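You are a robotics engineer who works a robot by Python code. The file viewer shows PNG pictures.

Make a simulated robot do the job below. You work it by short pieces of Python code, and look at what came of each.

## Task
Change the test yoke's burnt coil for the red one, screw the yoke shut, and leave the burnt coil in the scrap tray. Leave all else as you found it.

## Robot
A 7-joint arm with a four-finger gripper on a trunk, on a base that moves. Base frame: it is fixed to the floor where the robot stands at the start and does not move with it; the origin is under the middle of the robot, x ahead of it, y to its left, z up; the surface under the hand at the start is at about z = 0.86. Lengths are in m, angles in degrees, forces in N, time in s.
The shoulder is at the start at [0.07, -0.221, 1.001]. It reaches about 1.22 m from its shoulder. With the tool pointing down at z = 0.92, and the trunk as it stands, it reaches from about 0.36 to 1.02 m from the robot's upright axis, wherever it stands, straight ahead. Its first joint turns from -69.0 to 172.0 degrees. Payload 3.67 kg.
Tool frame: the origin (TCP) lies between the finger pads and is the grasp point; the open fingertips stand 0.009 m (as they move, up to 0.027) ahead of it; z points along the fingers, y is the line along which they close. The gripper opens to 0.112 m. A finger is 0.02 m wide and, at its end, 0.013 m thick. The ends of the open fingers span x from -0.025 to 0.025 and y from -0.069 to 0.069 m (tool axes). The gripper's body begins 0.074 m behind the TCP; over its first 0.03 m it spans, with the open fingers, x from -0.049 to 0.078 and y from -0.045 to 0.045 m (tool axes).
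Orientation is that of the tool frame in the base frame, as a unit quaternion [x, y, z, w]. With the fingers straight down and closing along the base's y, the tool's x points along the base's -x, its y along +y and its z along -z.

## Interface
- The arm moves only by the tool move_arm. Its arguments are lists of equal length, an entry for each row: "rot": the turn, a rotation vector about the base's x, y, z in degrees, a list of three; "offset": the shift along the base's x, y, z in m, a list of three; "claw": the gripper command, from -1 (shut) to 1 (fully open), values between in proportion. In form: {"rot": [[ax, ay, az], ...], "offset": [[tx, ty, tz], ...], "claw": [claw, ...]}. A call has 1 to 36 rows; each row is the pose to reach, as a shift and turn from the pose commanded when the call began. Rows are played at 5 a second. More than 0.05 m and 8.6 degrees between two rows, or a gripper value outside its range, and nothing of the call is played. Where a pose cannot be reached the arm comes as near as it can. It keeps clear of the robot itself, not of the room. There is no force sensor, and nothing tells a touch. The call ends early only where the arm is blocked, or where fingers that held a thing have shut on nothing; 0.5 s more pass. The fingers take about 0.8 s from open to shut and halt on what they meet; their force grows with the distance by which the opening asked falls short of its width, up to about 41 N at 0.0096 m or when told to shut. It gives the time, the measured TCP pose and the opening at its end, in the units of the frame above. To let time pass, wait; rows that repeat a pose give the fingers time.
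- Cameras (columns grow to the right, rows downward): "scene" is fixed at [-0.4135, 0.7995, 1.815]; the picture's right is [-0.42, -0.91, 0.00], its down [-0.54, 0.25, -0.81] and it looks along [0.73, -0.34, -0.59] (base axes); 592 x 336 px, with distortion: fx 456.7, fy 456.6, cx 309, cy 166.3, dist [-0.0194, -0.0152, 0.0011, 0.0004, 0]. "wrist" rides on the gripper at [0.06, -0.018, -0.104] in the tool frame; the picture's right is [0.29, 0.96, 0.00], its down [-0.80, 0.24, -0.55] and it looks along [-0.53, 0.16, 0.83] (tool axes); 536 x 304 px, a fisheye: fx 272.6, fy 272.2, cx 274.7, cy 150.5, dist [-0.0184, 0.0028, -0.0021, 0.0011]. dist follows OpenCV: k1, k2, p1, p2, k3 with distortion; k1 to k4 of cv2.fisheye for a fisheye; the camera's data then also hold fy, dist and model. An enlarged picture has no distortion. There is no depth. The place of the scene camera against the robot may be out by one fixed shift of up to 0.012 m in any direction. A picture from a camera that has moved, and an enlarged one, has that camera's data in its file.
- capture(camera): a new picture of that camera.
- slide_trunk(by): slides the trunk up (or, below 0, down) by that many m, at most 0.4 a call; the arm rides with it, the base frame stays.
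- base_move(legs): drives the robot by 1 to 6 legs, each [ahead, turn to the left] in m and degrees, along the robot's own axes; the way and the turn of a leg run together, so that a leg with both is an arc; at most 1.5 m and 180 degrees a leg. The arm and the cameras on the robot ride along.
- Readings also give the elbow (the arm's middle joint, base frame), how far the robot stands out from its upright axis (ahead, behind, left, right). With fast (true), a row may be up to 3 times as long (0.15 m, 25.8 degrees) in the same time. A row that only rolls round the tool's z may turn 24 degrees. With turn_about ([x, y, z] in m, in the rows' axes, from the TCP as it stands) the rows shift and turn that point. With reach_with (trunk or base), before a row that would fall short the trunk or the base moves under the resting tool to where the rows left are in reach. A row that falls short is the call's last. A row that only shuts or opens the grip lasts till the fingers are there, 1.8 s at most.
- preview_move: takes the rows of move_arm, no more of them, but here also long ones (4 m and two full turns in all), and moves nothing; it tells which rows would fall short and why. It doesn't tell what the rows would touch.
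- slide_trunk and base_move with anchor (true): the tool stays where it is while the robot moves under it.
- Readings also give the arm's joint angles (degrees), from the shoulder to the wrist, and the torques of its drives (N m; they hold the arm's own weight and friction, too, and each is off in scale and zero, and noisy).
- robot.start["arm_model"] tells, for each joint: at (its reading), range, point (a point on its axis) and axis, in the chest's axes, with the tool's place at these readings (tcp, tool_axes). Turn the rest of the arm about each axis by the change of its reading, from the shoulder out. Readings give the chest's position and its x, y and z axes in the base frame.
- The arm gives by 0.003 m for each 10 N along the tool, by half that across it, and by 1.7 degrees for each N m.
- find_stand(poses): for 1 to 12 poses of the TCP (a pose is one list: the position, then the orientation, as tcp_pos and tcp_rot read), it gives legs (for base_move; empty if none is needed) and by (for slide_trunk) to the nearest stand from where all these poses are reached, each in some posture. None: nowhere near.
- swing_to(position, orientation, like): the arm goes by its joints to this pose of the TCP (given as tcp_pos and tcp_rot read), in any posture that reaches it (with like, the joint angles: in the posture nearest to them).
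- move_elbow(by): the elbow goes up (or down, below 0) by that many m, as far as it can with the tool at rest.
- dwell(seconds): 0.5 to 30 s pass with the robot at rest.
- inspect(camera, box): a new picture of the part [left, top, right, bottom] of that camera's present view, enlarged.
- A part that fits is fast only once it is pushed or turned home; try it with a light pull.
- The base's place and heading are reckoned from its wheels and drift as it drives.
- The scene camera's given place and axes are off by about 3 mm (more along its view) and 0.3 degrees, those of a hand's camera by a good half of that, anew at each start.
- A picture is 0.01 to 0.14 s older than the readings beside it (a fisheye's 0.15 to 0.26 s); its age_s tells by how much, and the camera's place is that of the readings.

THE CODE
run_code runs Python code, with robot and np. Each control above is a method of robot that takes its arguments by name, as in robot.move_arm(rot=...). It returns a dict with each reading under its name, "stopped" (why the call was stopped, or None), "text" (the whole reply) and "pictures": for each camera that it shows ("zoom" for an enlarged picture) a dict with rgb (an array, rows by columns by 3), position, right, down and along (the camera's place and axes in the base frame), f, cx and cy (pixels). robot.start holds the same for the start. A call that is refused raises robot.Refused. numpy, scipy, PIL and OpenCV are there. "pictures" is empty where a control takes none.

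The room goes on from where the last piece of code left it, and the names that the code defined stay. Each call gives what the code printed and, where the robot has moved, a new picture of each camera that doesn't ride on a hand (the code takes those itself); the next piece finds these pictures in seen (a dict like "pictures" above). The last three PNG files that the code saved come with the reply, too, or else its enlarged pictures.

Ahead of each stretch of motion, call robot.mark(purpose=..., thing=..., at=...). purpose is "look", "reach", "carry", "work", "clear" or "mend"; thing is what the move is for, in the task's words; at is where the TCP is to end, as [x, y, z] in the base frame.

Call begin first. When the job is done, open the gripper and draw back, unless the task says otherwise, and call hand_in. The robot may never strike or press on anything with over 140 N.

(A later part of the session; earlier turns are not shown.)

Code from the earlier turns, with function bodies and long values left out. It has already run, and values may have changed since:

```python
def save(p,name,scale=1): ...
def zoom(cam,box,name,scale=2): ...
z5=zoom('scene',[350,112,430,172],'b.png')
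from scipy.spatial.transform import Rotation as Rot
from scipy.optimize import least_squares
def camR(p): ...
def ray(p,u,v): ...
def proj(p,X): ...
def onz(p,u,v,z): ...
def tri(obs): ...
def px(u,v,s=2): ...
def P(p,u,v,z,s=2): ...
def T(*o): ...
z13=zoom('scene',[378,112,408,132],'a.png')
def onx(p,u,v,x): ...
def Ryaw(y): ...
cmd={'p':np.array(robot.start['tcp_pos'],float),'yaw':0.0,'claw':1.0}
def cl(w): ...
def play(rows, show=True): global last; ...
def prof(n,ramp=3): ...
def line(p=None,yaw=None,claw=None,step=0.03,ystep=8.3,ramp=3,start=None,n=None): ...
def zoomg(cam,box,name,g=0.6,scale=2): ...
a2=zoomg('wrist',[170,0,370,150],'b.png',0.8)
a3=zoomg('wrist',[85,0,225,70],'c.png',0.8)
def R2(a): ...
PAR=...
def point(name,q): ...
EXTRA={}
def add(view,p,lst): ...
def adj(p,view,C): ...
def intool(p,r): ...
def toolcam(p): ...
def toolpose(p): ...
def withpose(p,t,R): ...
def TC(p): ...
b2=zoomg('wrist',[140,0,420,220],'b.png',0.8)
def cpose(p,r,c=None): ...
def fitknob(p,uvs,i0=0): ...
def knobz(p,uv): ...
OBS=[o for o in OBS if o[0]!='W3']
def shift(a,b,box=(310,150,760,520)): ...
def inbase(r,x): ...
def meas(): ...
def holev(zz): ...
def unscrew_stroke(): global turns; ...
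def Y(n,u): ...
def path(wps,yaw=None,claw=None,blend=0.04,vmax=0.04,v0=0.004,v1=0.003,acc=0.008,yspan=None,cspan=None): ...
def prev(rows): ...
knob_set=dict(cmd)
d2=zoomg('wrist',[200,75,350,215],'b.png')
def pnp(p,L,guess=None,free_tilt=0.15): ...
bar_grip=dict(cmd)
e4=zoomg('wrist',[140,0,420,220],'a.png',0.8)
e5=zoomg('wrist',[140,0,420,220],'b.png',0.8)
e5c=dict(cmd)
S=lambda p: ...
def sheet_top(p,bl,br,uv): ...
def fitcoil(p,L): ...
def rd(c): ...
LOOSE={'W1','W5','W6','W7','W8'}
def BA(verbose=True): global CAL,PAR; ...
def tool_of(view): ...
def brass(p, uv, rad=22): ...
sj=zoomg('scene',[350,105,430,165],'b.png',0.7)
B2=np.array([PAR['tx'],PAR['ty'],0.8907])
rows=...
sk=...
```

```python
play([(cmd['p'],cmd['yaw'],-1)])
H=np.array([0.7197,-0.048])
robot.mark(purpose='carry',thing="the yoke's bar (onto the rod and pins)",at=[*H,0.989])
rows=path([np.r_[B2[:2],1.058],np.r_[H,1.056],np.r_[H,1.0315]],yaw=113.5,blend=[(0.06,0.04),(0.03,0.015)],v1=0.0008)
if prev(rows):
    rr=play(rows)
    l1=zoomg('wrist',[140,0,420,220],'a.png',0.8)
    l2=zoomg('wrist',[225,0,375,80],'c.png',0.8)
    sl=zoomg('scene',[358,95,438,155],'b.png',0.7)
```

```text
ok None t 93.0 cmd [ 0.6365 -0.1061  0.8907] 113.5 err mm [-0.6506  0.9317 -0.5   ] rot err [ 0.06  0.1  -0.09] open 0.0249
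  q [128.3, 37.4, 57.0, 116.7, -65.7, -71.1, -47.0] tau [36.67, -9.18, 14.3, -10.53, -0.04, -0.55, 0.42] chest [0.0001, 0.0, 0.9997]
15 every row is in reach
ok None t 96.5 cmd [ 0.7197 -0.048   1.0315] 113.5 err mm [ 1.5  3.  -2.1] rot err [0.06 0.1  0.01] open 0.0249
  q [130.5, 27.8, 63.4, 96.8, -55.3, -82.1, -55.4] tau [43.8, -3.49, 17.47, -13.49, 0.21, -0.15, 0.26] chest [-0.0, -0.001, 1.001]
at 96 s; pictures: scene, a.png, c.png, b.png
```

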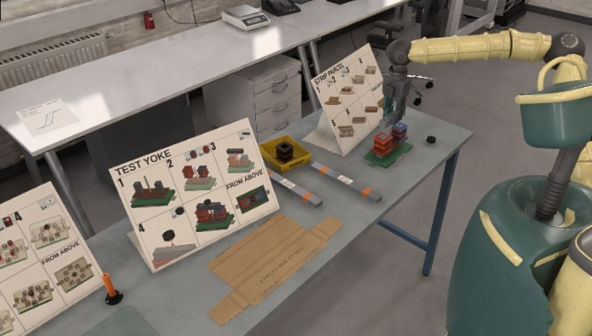

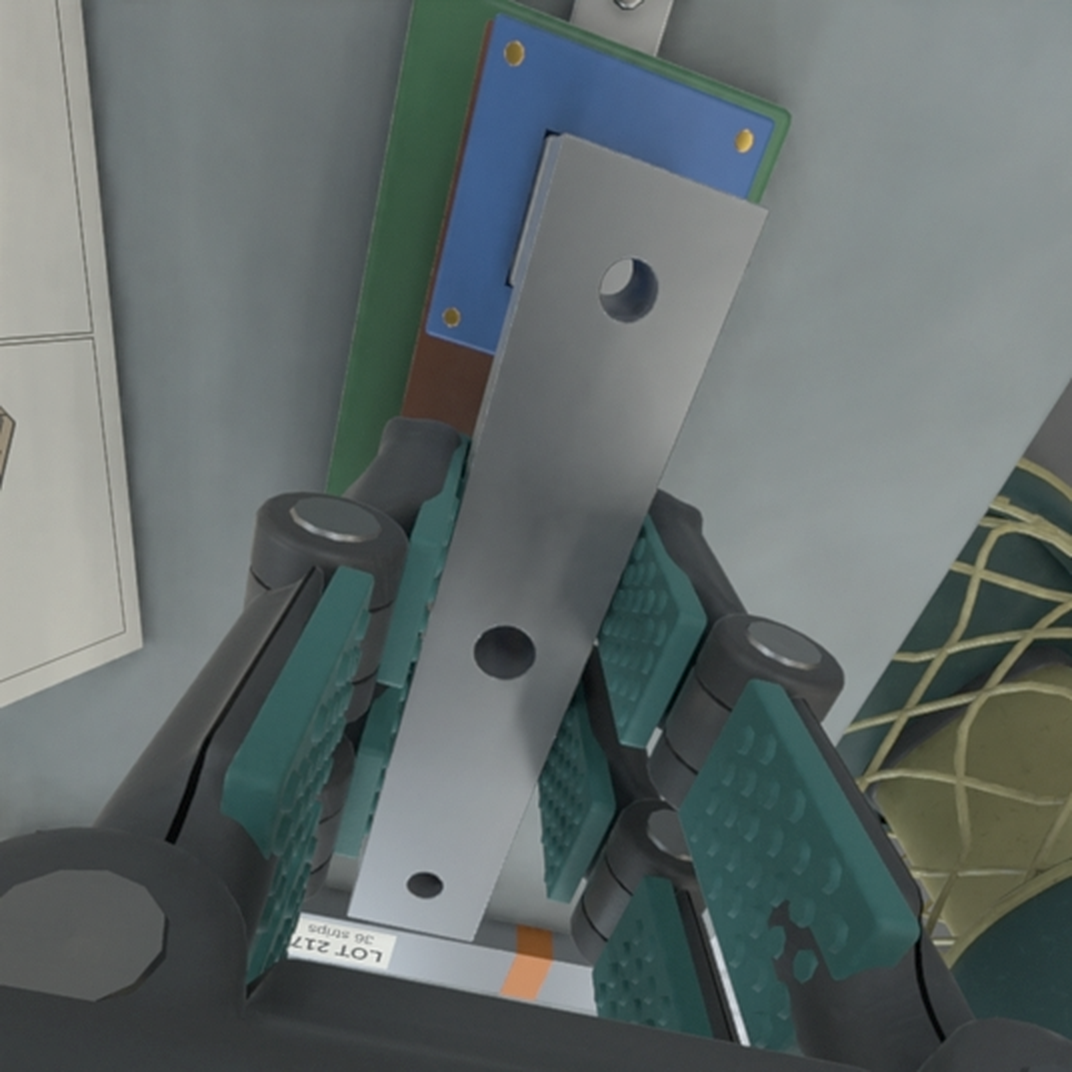

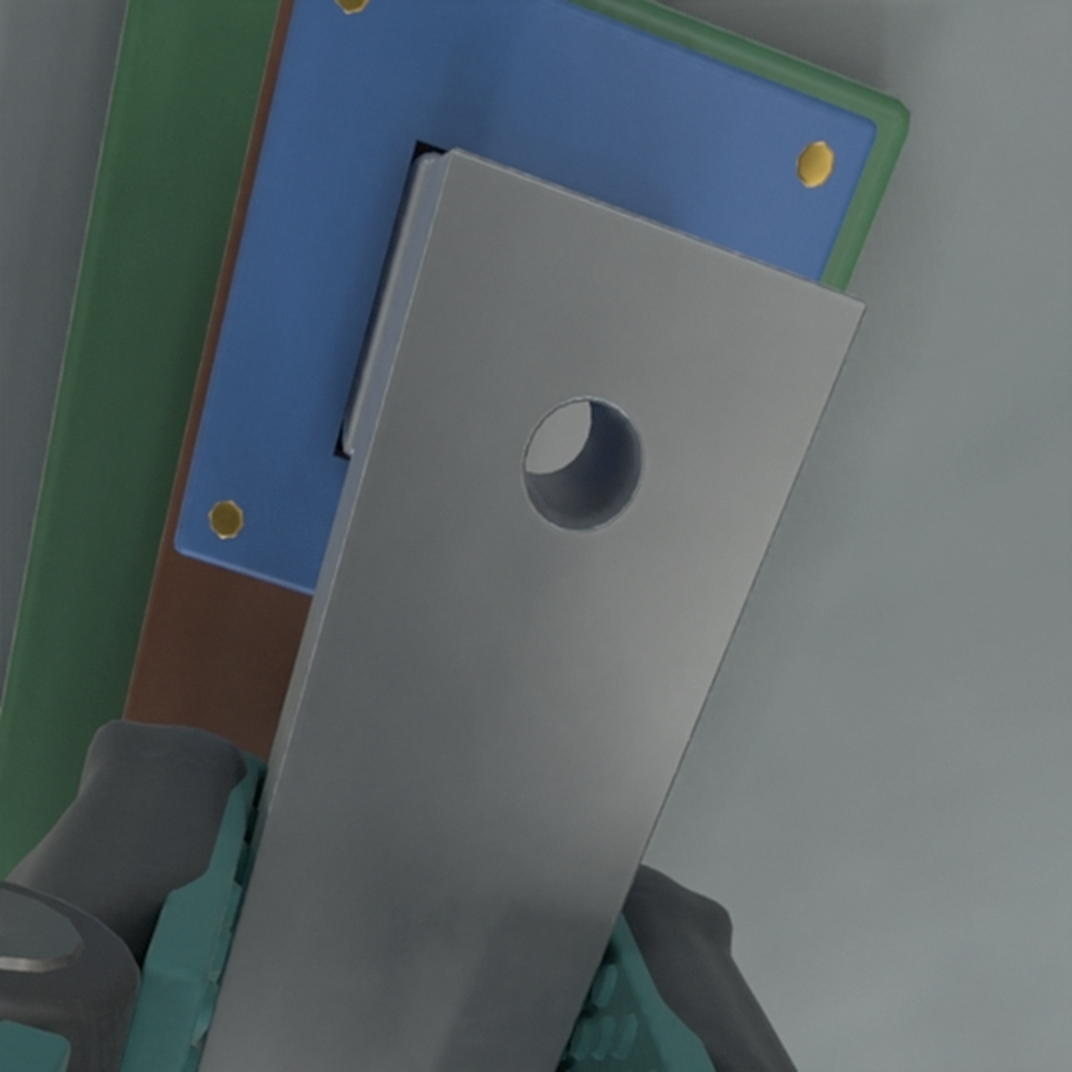

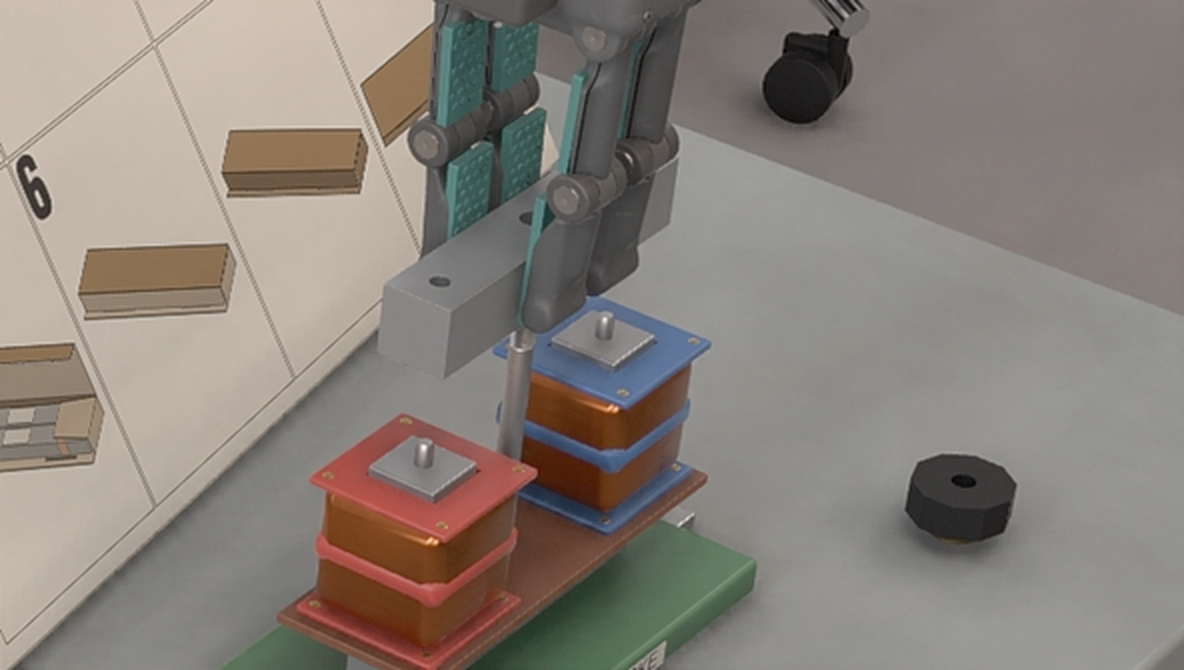

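```python
PAR.update(s1x=0.772,s1y=0.108,s1z=0.862,s2x=0.78,s2y=0.10,s2z=0.87,s3x=0.545,s3y=0.16,s3z=0.878,s4x=0.562,s4y=0.168,s4z=0.878)
EXTRA['pt']=lambda n,q: np.array([q['s%dx'%n[1]],q['s%dy'%n[1]],q['s%dz'%n[1]]])
add('S',sl,[(('pt',2),(8,641))]); add('S',z5,[(('pt',2),(96,454))])
add('W4',[o[1] for o in OBS if o[0]=='W4'][0],[(('pt',2),(76,699))])
add('W7',[o[1] for o in OBS if o[0]=='W7'][0],[(('pt',2),(114,511)),(('pt',3),(560,948)),(('pt',4),(526,941))])
add('W9',[o[1] for o in OBS if o[0]=='W9'][0],[(('pt',2),(93,530)),(('pt',1),(114,554)),(('pt',3),(570,982)),(('pt',4),(532,974))])
add('W8',[o[1] for o in OBS if o[0]=='W8'][0],[(('pt',2),(98,533)),(('pt',1),(119,556)),(('pt',3),(565,980)),(('pt',4),(527,972))])
add('WA',cpose(e4,rd(bar_grip),bar_grip),[(('l',1,-1,0),(506,42)),(('l',-1,-1,0),(803,155)),(('l',1,1,0),(429,374)),(('l',-1,1,0),(681,452)),(('rod',),(503,703)),(('r',1,-1,0),(398,971)),(('r',-1,-1,0),(523,949)),(('pt',2),(75,701)),(('pt',1),(96,716))])
add('WB',cpose(e5,rd(e5c),e5c),[(('l',1,-1,0),(510,78)),(('l',-1,-1,0),(725,158)),(('l',1,1,0),(452,321)),(('r',-1,-1,0),(523,839)),(('r',-1,1,0),(548,915)),(('pt',2),(137,624)),(('pt',1),(154,639))])
add('WC',cpose(l1,rr),[(('l',1,-1,0),(514,53)),(('l',-1,-1,0),(743,140)),(('l',1,1,0),(451,316)),(('pt',2),(126,632)),(('pt',1),(143,648)),(('pt',3),(536,1000)),(('pt',4),(501,993))])
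add('WC',cpose(l2,rr),[(('l',-1,-1,0),(815,164)),(('l',1,1,0),(226,519))])
LOOSE|={'WB','WC'}
BA()
def fitbar(p,uv):
    q=TC(p); d,hw,hl=PAR['d'],PAR['hw'],PAR['hl']
    X=np.array([[d,0,0],[0,0,0],[-d,0,0],[hl,-hw,0],[hl,hw,0],[-hl,-hw,0],[-hl,hw,0]]); U=np.array([px(*a) for a in uv])
    def f(x): return np.r_[np.ravel(proj(q,Rot.from_rotvec(x[3:],degrees=True).apply(X)+x[:3]/1000)-U),x[3]/0.5]
    s=least_squares(f,np.zeros(6)); print('bar in tool',s.x,'rms',f(s.x).std()); return s.x
xb0=fitbar(e5,[(626,294),(504,654),(425,886),(561,139),(766,215),(349,918),(473,943)])
xb1=fitbar(l1,[(628,289),(505,652),(425,885),(562,133),(768,210),(349,916),(473,941)])
def barpose(v,x,sp):
    t,R=tool_of(v); Rc=R*Rot.from_rotvec(x[3:],degrees=True); top=t+R.apply(x[:3]/1000); bot=top+Rc.apply([0,0,0.025]); rod=np.array([PAR['kx'],PAR['ky']])
    print(v,'tool',t,'bottom-rod mm',(bot[:2]-rod)*1000,'z',bot[2],'rot',(Rc*Ryaw(90+PAR['psi']).inv()).as_rotvec(degrees=True),'scene hole',proj(S(sp),top+Rc.apply([-PAR['d'],0,0]))*2+.5)
barpose('WA',xb0,sl);barpose('WB',xb0,sl);barpose('WC',xb1,sl); print('seen WB (448,245) WC (440,281)')
```

```text
rms 0.43968783634827746
{'yx': 0.7205, 'yy': -0.0487, 'psi': 23.5285, 'zbar': 0.9825, 'd': 0.0521, 'hw': 0.0123, 'hl': 0.0644, 'hbar': 0.0258, 'zk': 1.0029, 'kx': 0.7205, 'ky': -0.0486, 'kphi': 23.4522, 'kr': 0.018, 'rv': 0.0215, 'hc': 0.049, 'zc': 0.9546, 'zr': 0.9116, 'bx': 0.6996, 'by': -0.0009, 'bpsi': 23.5797, 'lx': 0.7413, 'ly': -0.0963, 'lpsi': 23.5545, 'rx': 0.6139, 'ry': 0.0934, 'rpsi': 55.0799, 'fy70': 0.0354, 'fz70': 0.0229, 'fxo': 0.0248, 'fxi': 0.0053, 'fy48': 0.0244, 'fz48': 0.0256, 'zrod': 0.9955, 'px': 0.6997, 'py': -0.0008, 'pz': 0.9654, 'tx': 0.6365, 'ty': -0.1062, 'tz': 0.8845, 'tpsi': 23.5623, 's1x': 0.7672, 's1y': 0.1093,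 's1z': 0.8652, 's2x': 0.7747, 's2y': 0.1025, 's2z': 0.8715, 's3x': 0.5322, 's3y': 0.1566, 's3z': 0.8785, 's4x': 0.548, 's4y': 0.163, 's4z': 0.8787}
wrist [ 0.9208 -0.5479 -0.3234] [ 0.2092 -0.0099 -0.1233]
S [-7.5857  1.1378  4.0248] [-0.0793  0.0127  0.0012]
W0 [-0.142  -0.1455 -0.4485] [ 0.0181 -0.0455 -0.0883]
W1 [-0.1863 -1.291   0.1753] [ 0.2746 -0.0775  0.4556]
W2 [-0.8392  0.1318 -0.537 ] [ 0.0467  0.033  -0.0302]
W4 [0.2599 0.4259 0.1161] [ 0.0121  0.0853 -0.0642]
W5 [0.8087 0.1324 3.0726] [ 0.0791  0.0506 -0.0719]
W6 [-0.0278  0.0774  0.8631] [-0.0317  0.0277  0.0502]
W7 [-0.9442 -0.171  -0.0161] [ 0.0111 -0.1168  0.048 ]
W8 [ 1.3535 -0.7117  0.4235] [-0.0292  0.     -0.0844]
W9 [ 1.5014 -0.4117 -0.1303] [-0.0014  0.0456 -0.0491]
WA [-0.0849 -0.1218 -0.0987] [-0.0139 -0.0054 -0.0755]
WB [0.3416 0.0117 0.5007] [ 0.0136 -0.0278  0.0195]
WC [-0.182   1.6293 -1.2162] [ 0.0012 -0.0578 -0.102 ]
out W0 ('kv', 5) [-1.9121  0.3501]
out W1 ('kv', 3) [0.0818 1.7531]
out T ('f48', 2, 1) [-1.775   0.4231]
out W8 ('rod',) [0.6142 2.0601]
bar in tool [ 0.2475 -0.2033  6.1446 -0.0341  0.0985 -0.2014] rms 0.3242509942514903
bar in tool [ 0.7814 -0.2779  5.9448 -0.0203  0.2111 -0.1834] rms 0.28298662449921047
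WA tool [ 0.7204 -0.0488  0.9889] bottom-rod mm [ 0.1771 -0.3813] z 0.957740844225868 rot [-0.0326 -0.0006  0.0532] scene hole [[431.3456 394.9944]]
WB tool [ 0.7208 -0.0487  1.0415] bottom-rod mm [ 0.5403 -0.2597] z 1.0103477813489248 rot [-0.024   0.0413  0.1202] scene hole [[447.3233 248.1737]]
WC tool [ 0.7197 -0.0463  1.0302] bottom-rod mm [-0.229   1.6286] z 0.9992977178963905 rot [-0.1012  0.002   0.0523] scene hole [[439.6038 282.0499]]
seen WB (448,245) WC (440,281)
at 96 s; pictures: none, as the robot has not moved
```

```python
rows=line(cmd['p']+[0.0002,-0.0015,-0.001],n=2,ramp=1)
rows+=line(rows[-1][0]-[0,0,0.009],n=4,ramp=1,start=rows[-1])
rr=play(rows)
l1=zoomg('wrist',[140,0,420,220],'a.png',0.8)
sl=zoomg('scene',[358,95,438,155],'b.png',0.7)
```

```text
ok None t 97.8 cmd [ 0.7199 -0.0495  1.0215] 113.5 err mm [ 2.1  2.3 -0.1] rot err [0.06 0.1  0.01] open 0.0249
  q [130.3, 28.0, 62.9, 97.3, -55.7, -81.4, -55.4] tau [43.44, -2.11, 17.66, -13.51, 0.04, -0.04, 0.26] chest [-0.0, -0.0007, 1.001]
at 98 s; pictures: scene, a.png, b.png
```

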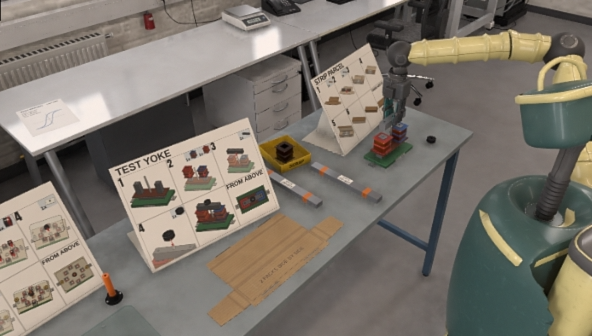

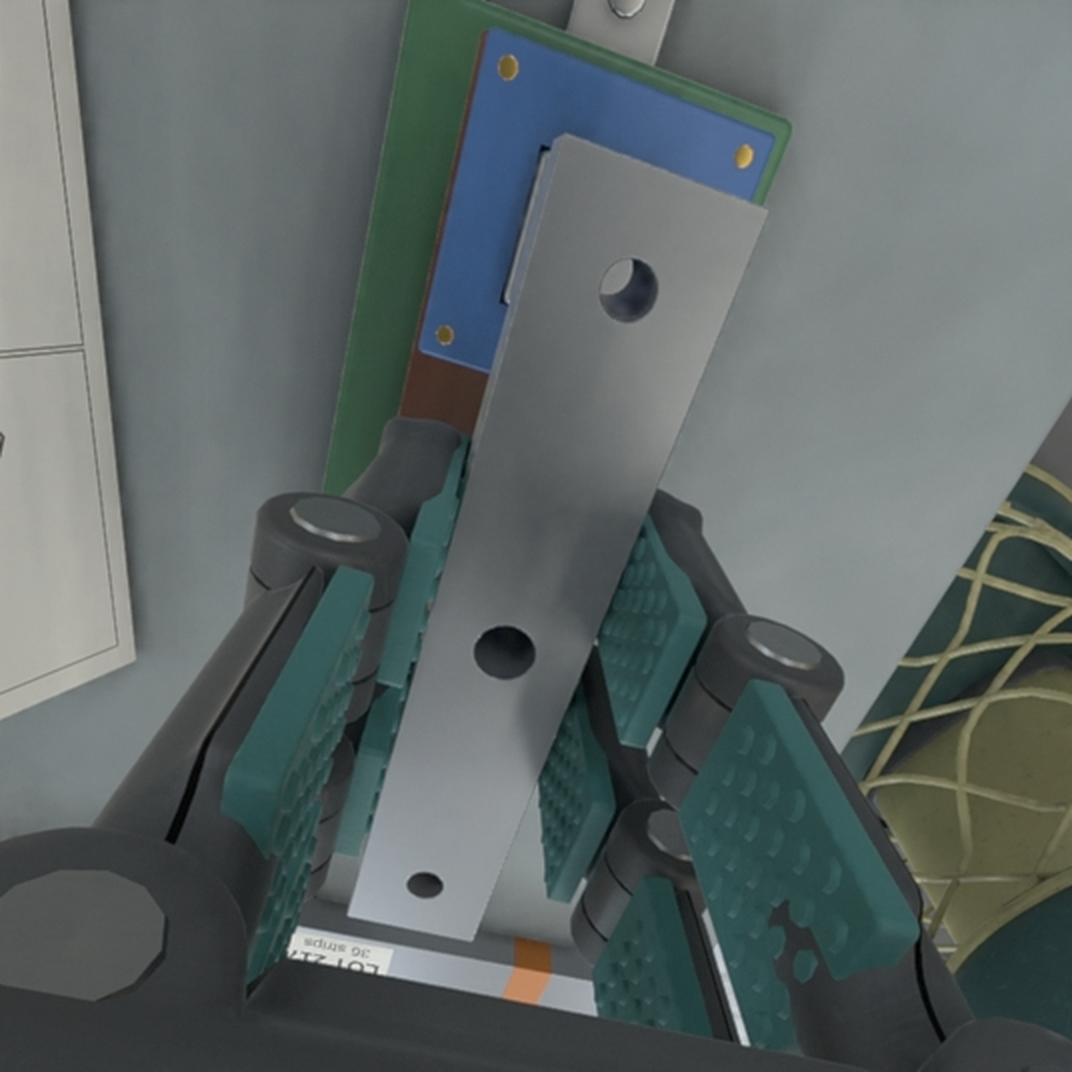

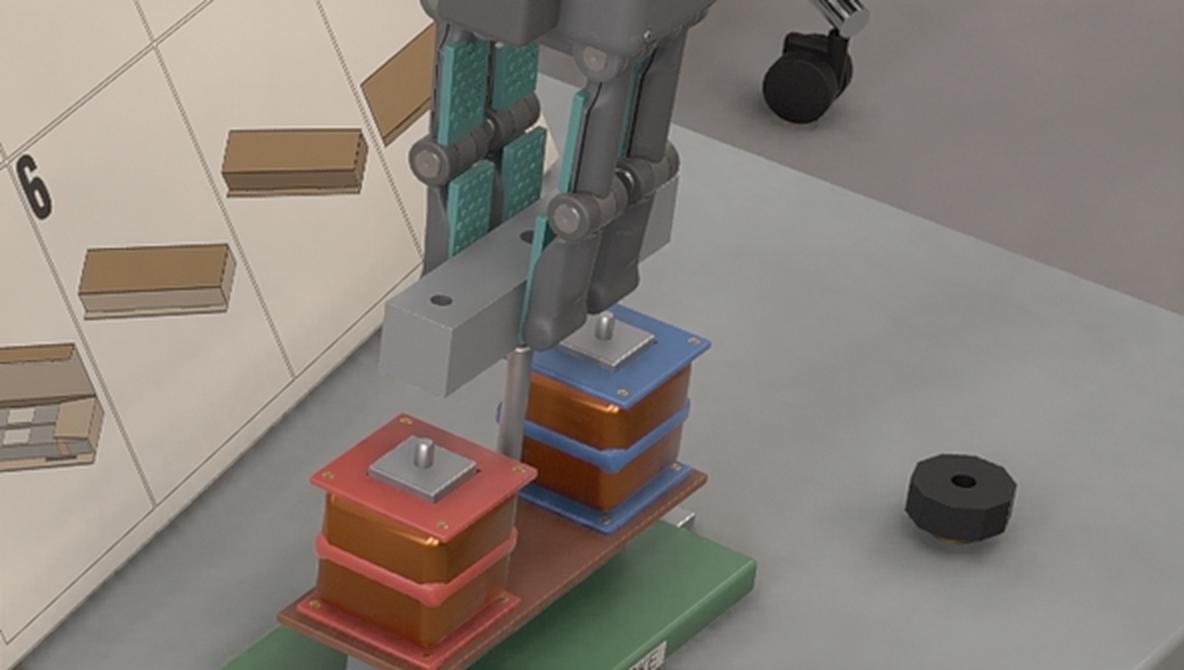

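```python
def barnow(L,x,sp):
    t,R=pnp(l1,L,free_tilt=0.08); Rc=R*Rot.from_rotvec(x[3:],degrees=True); top=t+R.apply(x[:3]/1000); bot=top+Rc.apply([0,0,0.025]); rod=np.array([PAR['kx'],PAR['ky']])
    print('bottom-rod mm',(bot[:2]-rod)*1000,'z',bot[2],'rot',(Rc*Ryaw(90+PAR['psi']).inv()).as_rotvec(degrees=True),'scene hole',proj(S(sp),top+Rc.apply([-PAR['d'],0,0]))*2+.5)
barnow([(('l',1,-1,0),(508,67)),(('l',-1,-1,0),(744,156)),(('l',1,1,0),(445,334)),(('pt',2),(118,647)),(('pt',1),(136,661)),(('pt',4),(501,998))],xb1,sl)
```

```text
tool at [ 0.7208 -0.0486  1.0255] minus cmd mm [0.8603 0.8865 3.9842] rot [ 0.0889  0.2671 -0.2111] rms 0.8956211409122121
bottom-rod mm [ 0.712  -0.6954] z 0.9945360965708405 rot [-0.1126  0.2017 -0.0558] scene hole [[442.4455 291.9956]]
at 98 s; pictures: none, as the robot has not moved
```

```python
xy=cmd['p'][:2]+[-0.0002,0.0006]
rr=play([(np.r_[xy,z],113.5,-1) for z in (1.018,1.012,1.006,1.001,0.9975,0.995,0.9925,0.990,0.988,0.987)])
l1=zoomg('wrist',[140,0,420,220],'a.png',0.8)
sl=zoomg('scene',[350,112,430,172],'b.png',0.7)
```

```text
ok None t 100.0 cmd [ 0.7197 -0.0489  0.987 ] 113.5 err mm [1.8 2.2 1.2] rot err [ 0.29 -0.19  0.01] open 0.0249
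  q [128.7, 28.3, 61.9, 99.2, -57.5, -78.7, -54.4] tau [39.31, -4.07, 12.21, -11.65, -1.24, -1.14, 0.32] chest [0.0004, -0.0008, 1.0]
at 100 s; pictures: scene, a.png, b.png
```

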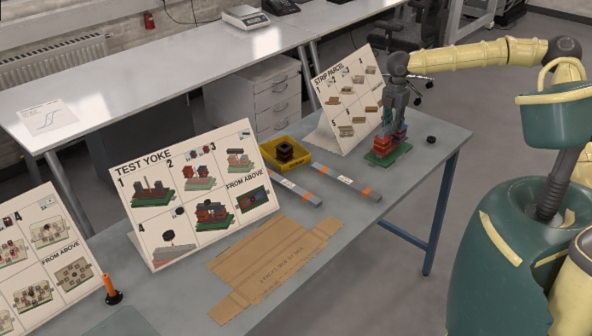

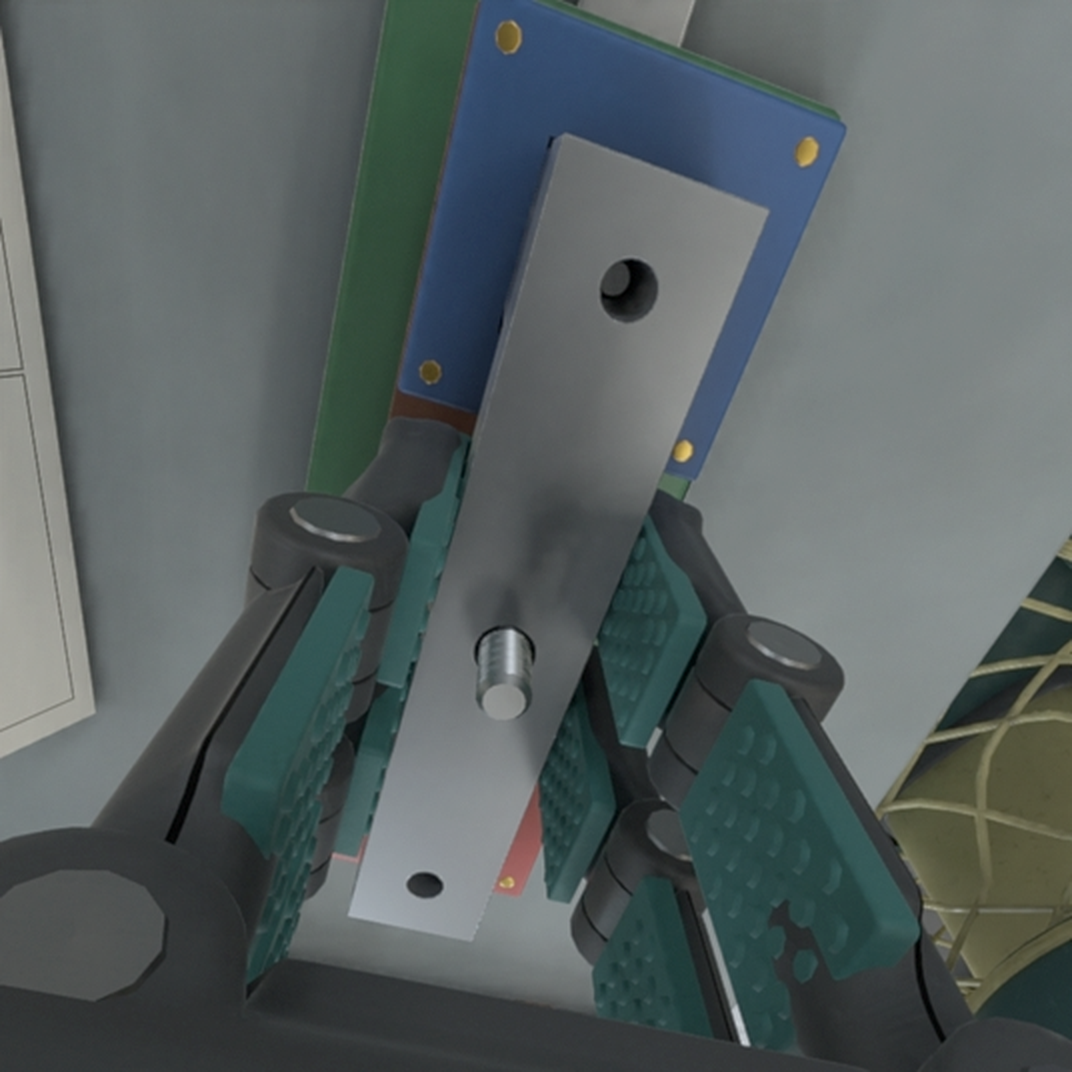

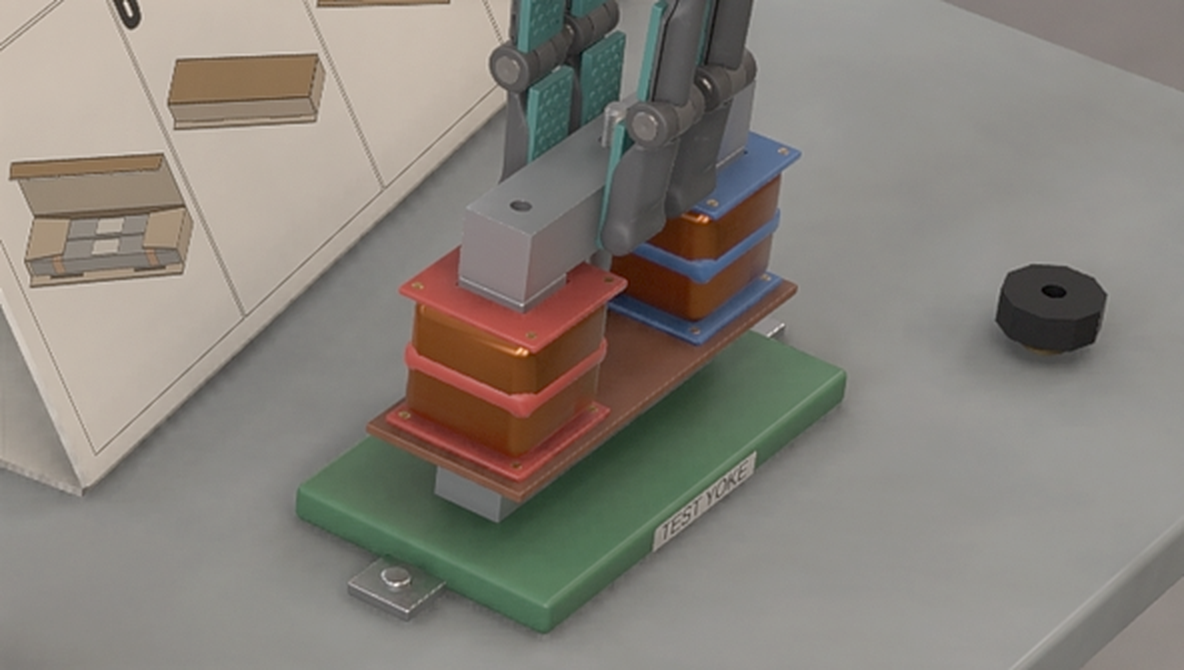

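```python
xk2=fitknob(d2,[(503,219),(347,268),(261,389),(276,526),(375,626),(515,661),(654,622),(747,518),(753,382),(662,262)])
ka=knob_set['p']+Ryaw(185.3).apply(xk2[:3]); kb=onz(S(sl),*px(1053,291),0.8798); print(ka,kb)
KG=np.r_[(ka[:2]+kb[:2])/2,0.8905]
robot.mark(purpose='clear',thing="the yoke's bar",at=list(cmd['p']))
play([(cmd['p']+[0,0,0.001],cmd['yaw'],cl(0.052))])
robot.mark(purpose='reach',thing="the yoke's knob",at=list(KG))
rows=path([np.r_[cmd['p'][:2],1.052],np.r_[KG[:2],1.04],KG],yaw=185.3,blend=[(0.022,0.04),0.07],yspan=(0.045,0.04),v1=0.001)
if prev(rows):
    rr=play(rows)
    m1=zoomg('wrist',[200,75,350,215],'a.png')
    sm=zoomg('scene',[350,112,430,172],'b.png',0.7)
```

```text
knob in tool mm [-1.8119 -0.3628 10.2879] phase -17.81887839906423 rms 0.3638227650235556
[ 0.7137 -0.2349  0.8796] [ 0.7147 -0.2357  0.8798]
ok None t 100.8 cmd [ 0.7197 -0.0489  0.988 ] 113.5 err mm [ 1.4  2.3 -2.5] rot err [ 0.45 -0.16  0.01] open 0.0519
  q [128.7, 28.3, 61.8, 99.2, -57.6, -78.6, -54.4] tau [40.38, -4.28, 15.99, -12.44, 0.27, -0.07, 0.33] chest [0.0006, -0.0011, 0.9999]
20 every row is in reach
ok None t 105.3 cmd [ 0.7142 -0.2353  0.8905] 185.3 err mm [ 0.318   0.0831 -0.3   ] rot err [-0.01  0.23 -0.03] open 0.0519
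  q [119.0, 49.0, 64.7, 106.9, -72.7, -82.5, -132.6] tau [35.67, -9.49, 17.13, -8.36, 0.06, -0.02, 0.31] chest [-0.0004, -0.0014, 1.0014]
at 105 s; pictures: scene, a.png, b.png
```

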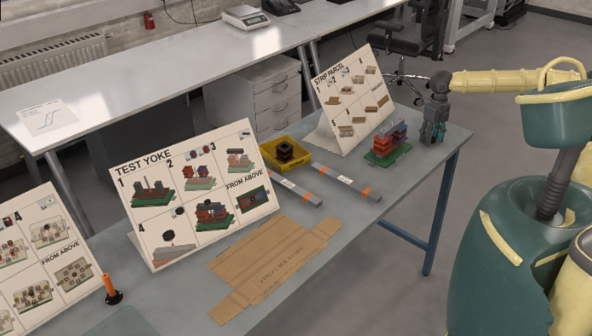

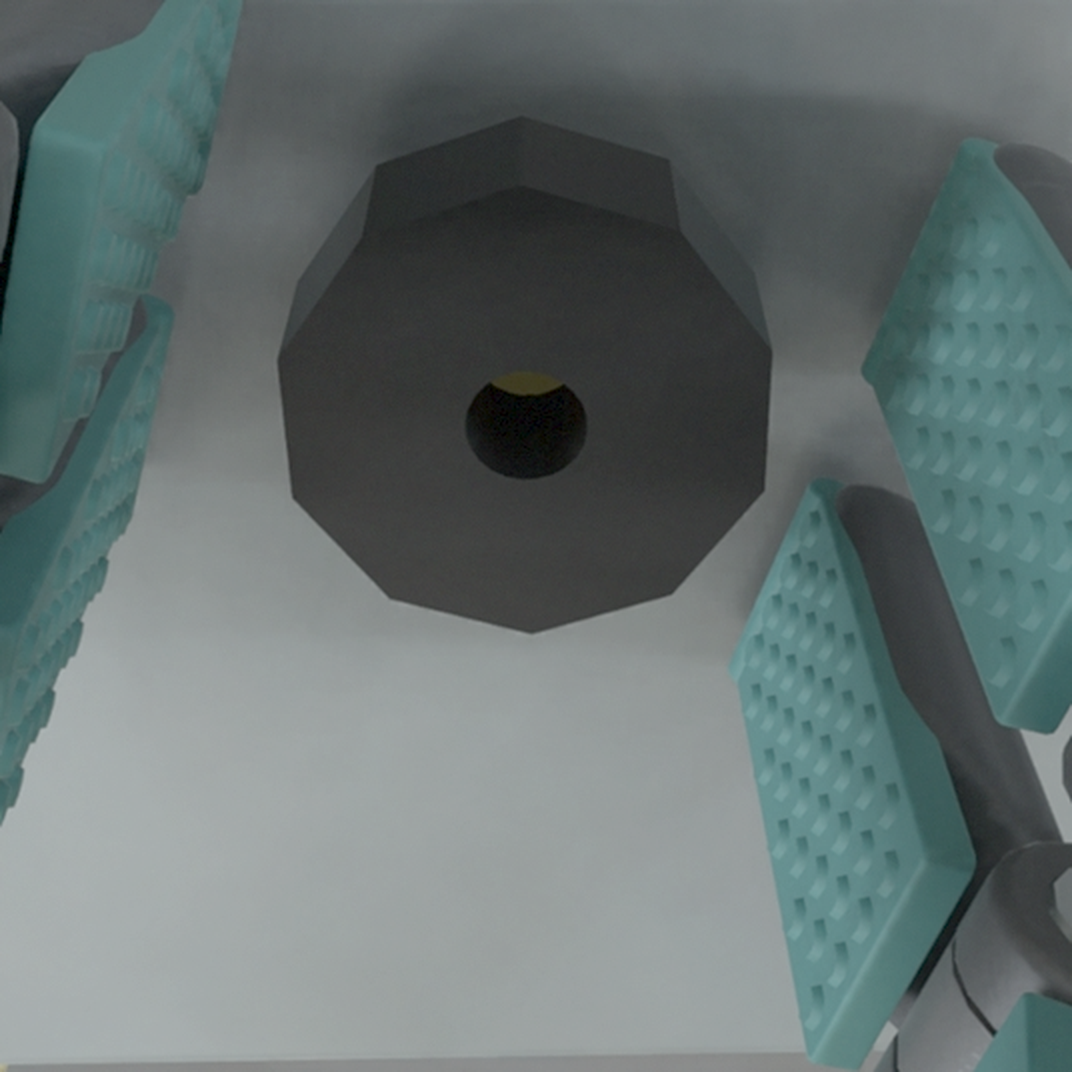

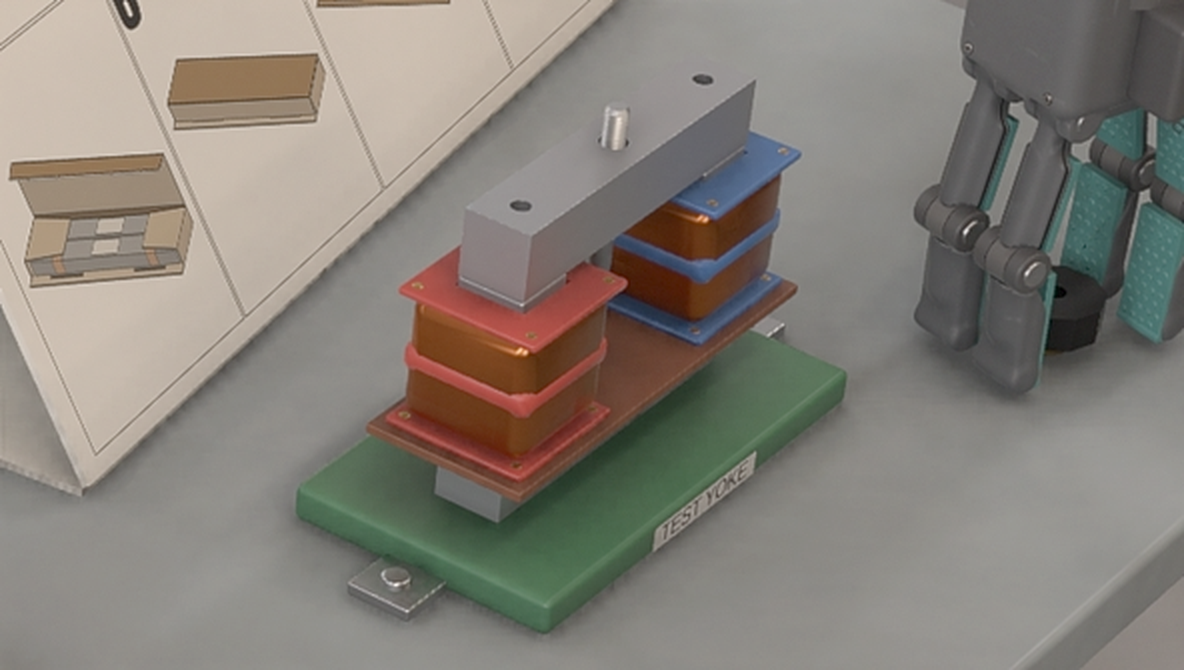

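```python
xk3=fitknob(m1,[(521,185),(364,235),(277,358),(292,497),(389,598),(531,633),(671,595),(765,490),(773,353),(680,231)])
play([(cmd['p']+[0.0004,0,0],cmd['yaw'],-1)])
H=np.array([0.7202,-0.0490])
robot.mark(purpose='carry',thing="the yoke's knob (onto the rod)",at=[*H,1.02])
rows=path([np.r_[cmd['p'][:2],1.05],np.r_[H,1.056],np.r_[H,1.0305]],yaw=221.3,blend=[0.07,(0.04,0.015)],yspan=(0.02,0.025),v1=0.0008)
if prev(rows):
    rr=play(rows)
    n1=zoomg('wrist',[200,75,350,215],'a.png')
    n2=zoomg('wrist',[140,0,420,220],'b.png',0.8)
    sn=zoomg('scene',[378,108,408,132],'c.png',0.5)
```

```text
knob in tool mm [ 0.5056  0.1986 10.9092] phase -17.72248419003008 rms 0.33645190185596596
ok None t 106.3 cmd [ 0.7146 -0.2353  0.8905] 185.3 err mm [ 0.018  -0.0169 -0.7   ] rot err [ 0.11  0.01 -0.14] open 0.0338
  q [119.1, 49.1, 64.6, 107.1, -72.9, -82.3, -132.5] tau [37.65, -11.2, 15.56, -7.13, 0.17, 0.22, 0.25] chest [-0.0004, -0.0013, 1.0014]
17 every row is in reach
ok None t 110.0 cmd [ 0.7202 -0.049   1.0305] 221.3 err mm [ 1.7  0.5 -2. ] rot err [-0.04  0.11  0.03] open 0.0338
  q [121.3, 30.9, 75.9, 96.9, -63.4, -89.9, -158.7] tau [42.15, -3.74, 17.2, -10.83, -0.12, -0.15, 0.37] chest [-0.0003, -0.0012, 1.0014]
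at 110 s; pictures: scene, a.png, b.png, c.png
```

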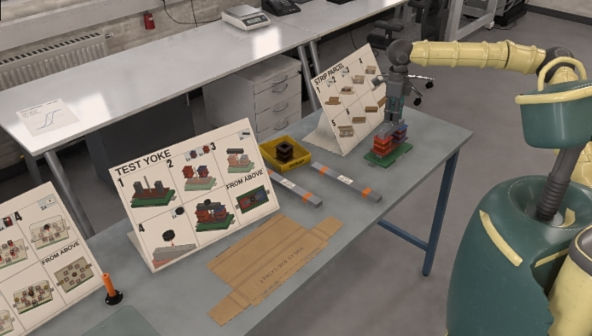

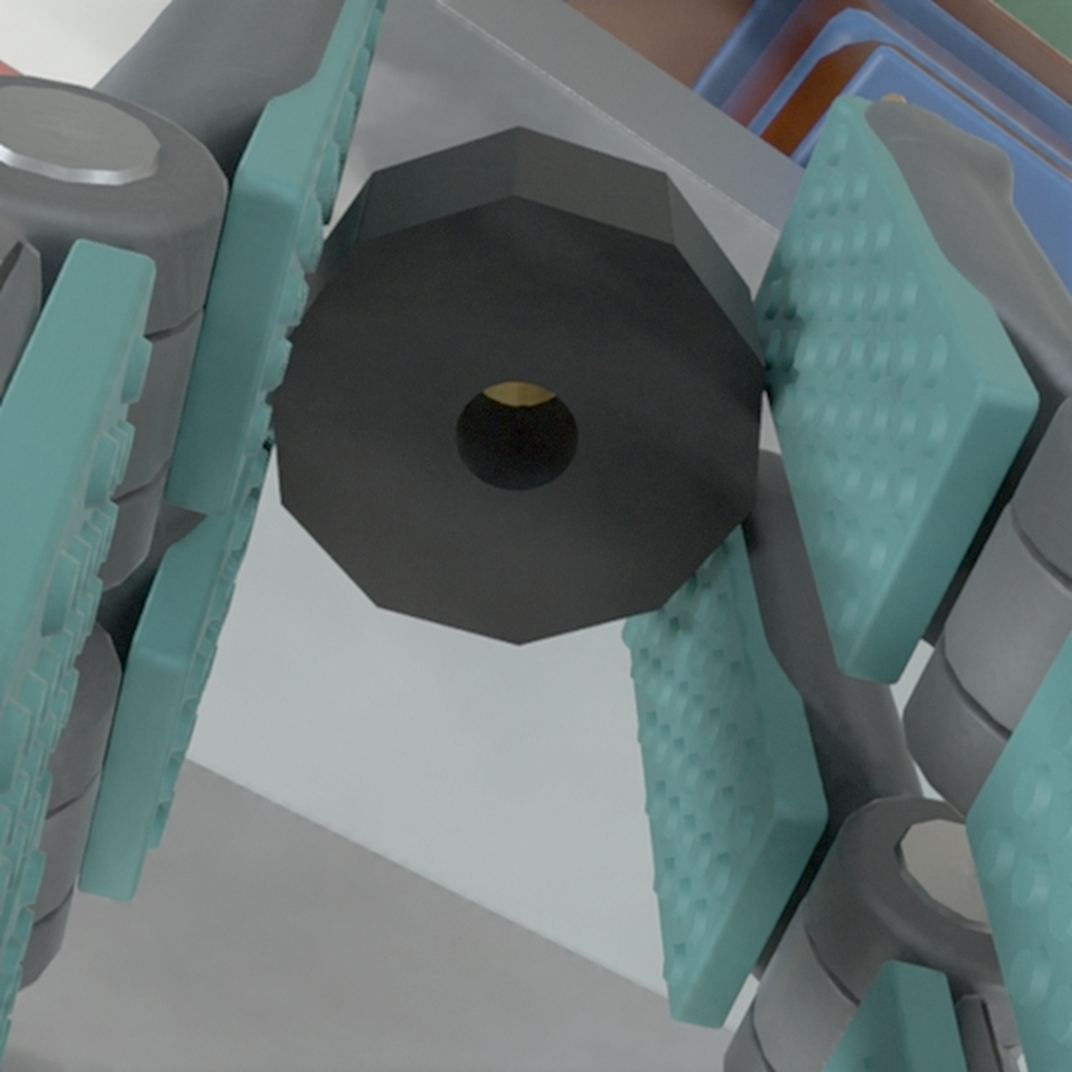

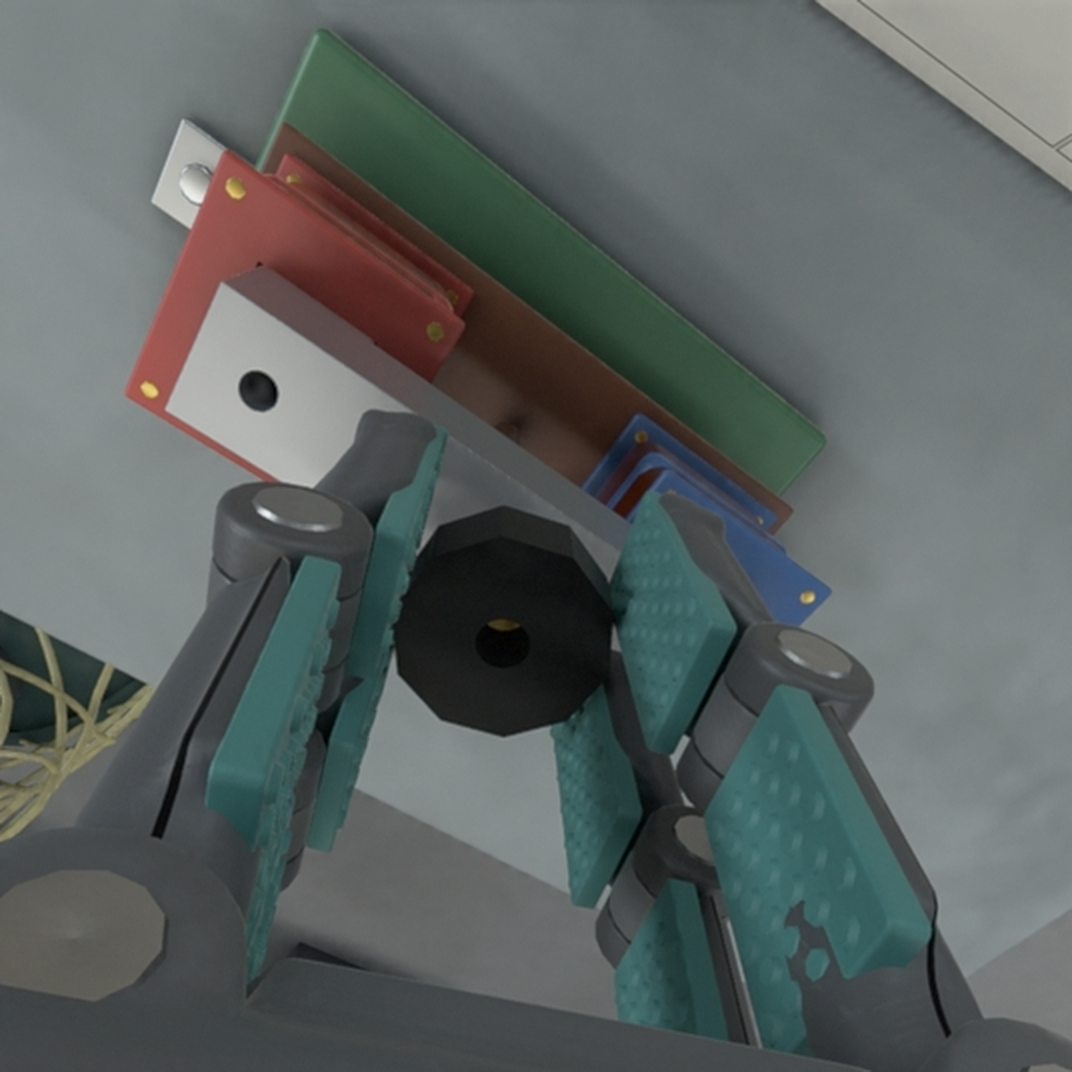

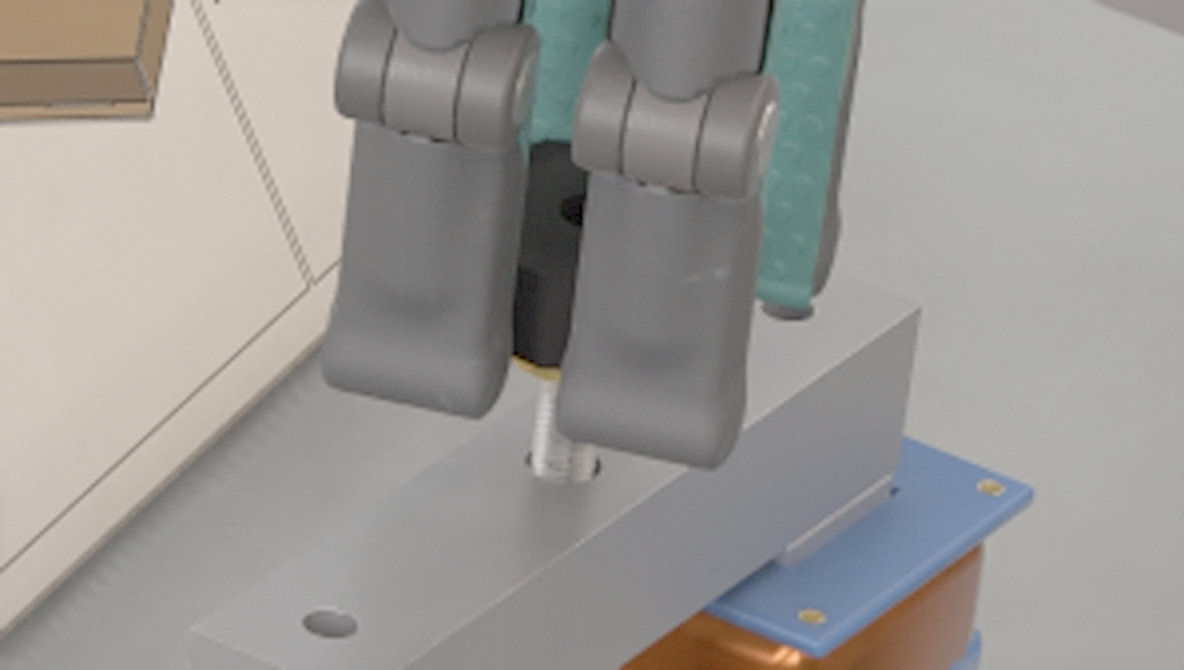

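```python
PAR.update(s5x=0.685,s5y=0.058,s5z=0.863,s6x=0.667,s6y=0.05,s6z=0.863,nx=0.6994,ny=-0.001,npsi=23.5)
EXTRA['new']=lambda n,q: np.r_[np.array([q['nx'],q['ny']])+R2(q['npsi'])@[n[1]*q['rv'],n[2]*q['rv']],q['zc']-n[3]*q['hc']]
def vp(v,p): return [o[1] for o in OBS if o[0]==v and o[1]['f']==p['f'] and o[1]['cx']==p['cx']][0]
add('W1',vp('W1',a2),[(('pt',5),(145,108)),(('pt',6),(98,214))]); add('W1',vp('W1',a3),[(('pt',5),(867,357)),(('pt',6),(818,472))])
add('W2',vp('W2',b2),[(('pt',5),(174,122)),(('pt',6),(140,208))])
add('S',sm,[(('pt',5),(348,586)),(('pt',6),(407,612)),(('new',1,1,0),(417,286)),(('new',-1,1,0),(531,335)),(('new',-1,-1,0),(608,281))])
add('S',sk,[(('new',1,-1,0),(495,232))])
add('WD',cpose(n2,rr),[(('pt',5),(184,119)),(('pt',6),(151,201)),(('new',1,1,0),(235,188)),(('new',1,-1,0),(435,330)),(('new',-1,1,0),(150,389)),(('l',1,-1,0),(807,597)),(('l',1,1,1),(641,437)),(('hole',1),(258,390)),(('barc',1,1,0),(222,281)),(('barc',-1,1,0),(165,408))]); LOOSE.add('WD')
BA(False); print(CAL['WD'],PAR['nx'],PAR['ny'],PAR['bx'],PAR['by'])
xk4=fitknob(n1,[(516,195),(356,243),None,(281,503),(377,606),(520,646),(661,608),(757,506),(767,367),(674,243)])
t,R=tool_of('WD'); rod=np.array([PAR['kx'],PAR['ky']]); top=t+R.apply(xk4[:3]); bot=t+R.apply(xk4[:3]+[0,0,0.0203])
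print(t,rod,'bot-rod',(bot[:2]-rod)*1000,bot[2],'scene hole',proj(S(sn),top)*2+.5,'left edge',proj(S(sn),top-0.00435*np.array(sn['right']))*2+.5,'seen left edge (561,210)')
print('ideal left edge',proj(S(sn),np.r_[rod,top[2]]-0.00435*np.array(sn['right']))*2+.5, 'check start',proj(S(z13),np.r_[rod,PAR['zk']]-0.00435*np.array(sn['right']))*2+.5,'seen (542,265)')
```

```text
[ 0.0005 -0.0003 -0.     -0.0003 -0.0015 -0.0003] 0.698878838281079 -0.0007806501308135734 0.6995439224929295 -0.000832225667526667
knob in tool mm [ 0.0659 -0.2989  9.7442] phase -16.84240819537612 rms 0.5515040956250468
[ 0.7209 -0.0493  1.0305] [ 0.7204 -0.0485] bot-rod [ 0.3038 -0.5455] 1.0004055931299232 scene hole [[595.9301 201.3454]] left edge [[561.2505 201.2925]] seen left edge (561,210)
ideal left edge [[559.0546 203.1924]] check start [[539.896  264.8937]] seen (542,265)
at 110 s; pictures: none, as the robot has not moved
```

```python
xy=cmd['p'][:2]+[-0.0004,0.0003]
rr=play([(np.r_[xy,z],221.3,-1) for z in (1.029,1.0275,1.026,1.024,1.0215,1.019,1.0175)])
zz=zoomg('scene',[378,112,408,132],'a.png',0.5); v=holev(zz); print(v,'rise mm',knobz(zz,(582,v))[2])
n1=zoomg('wrist',[200,75,350,215],'b.png')
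```

```text
ok None t 111.6 cmd [ 0.7198 -0.0487  1.0175] 221.3 err mm [0.3 0.6 0.8] rot err [0.07 0.15 0.03] open 0.0337
  q [120.9, 31.1, 75.4, 97.5, -63.7, -89.0, -158.4] tau [41.48, -2.22, 14.44, -11.11, 0.03, -0.35, 0.24] chest [-0.0004, -0.0013, 1.0014]
228.5 rise mm 4.903898753750413
at 112 s; pictures: scene, a.png, b.png
```

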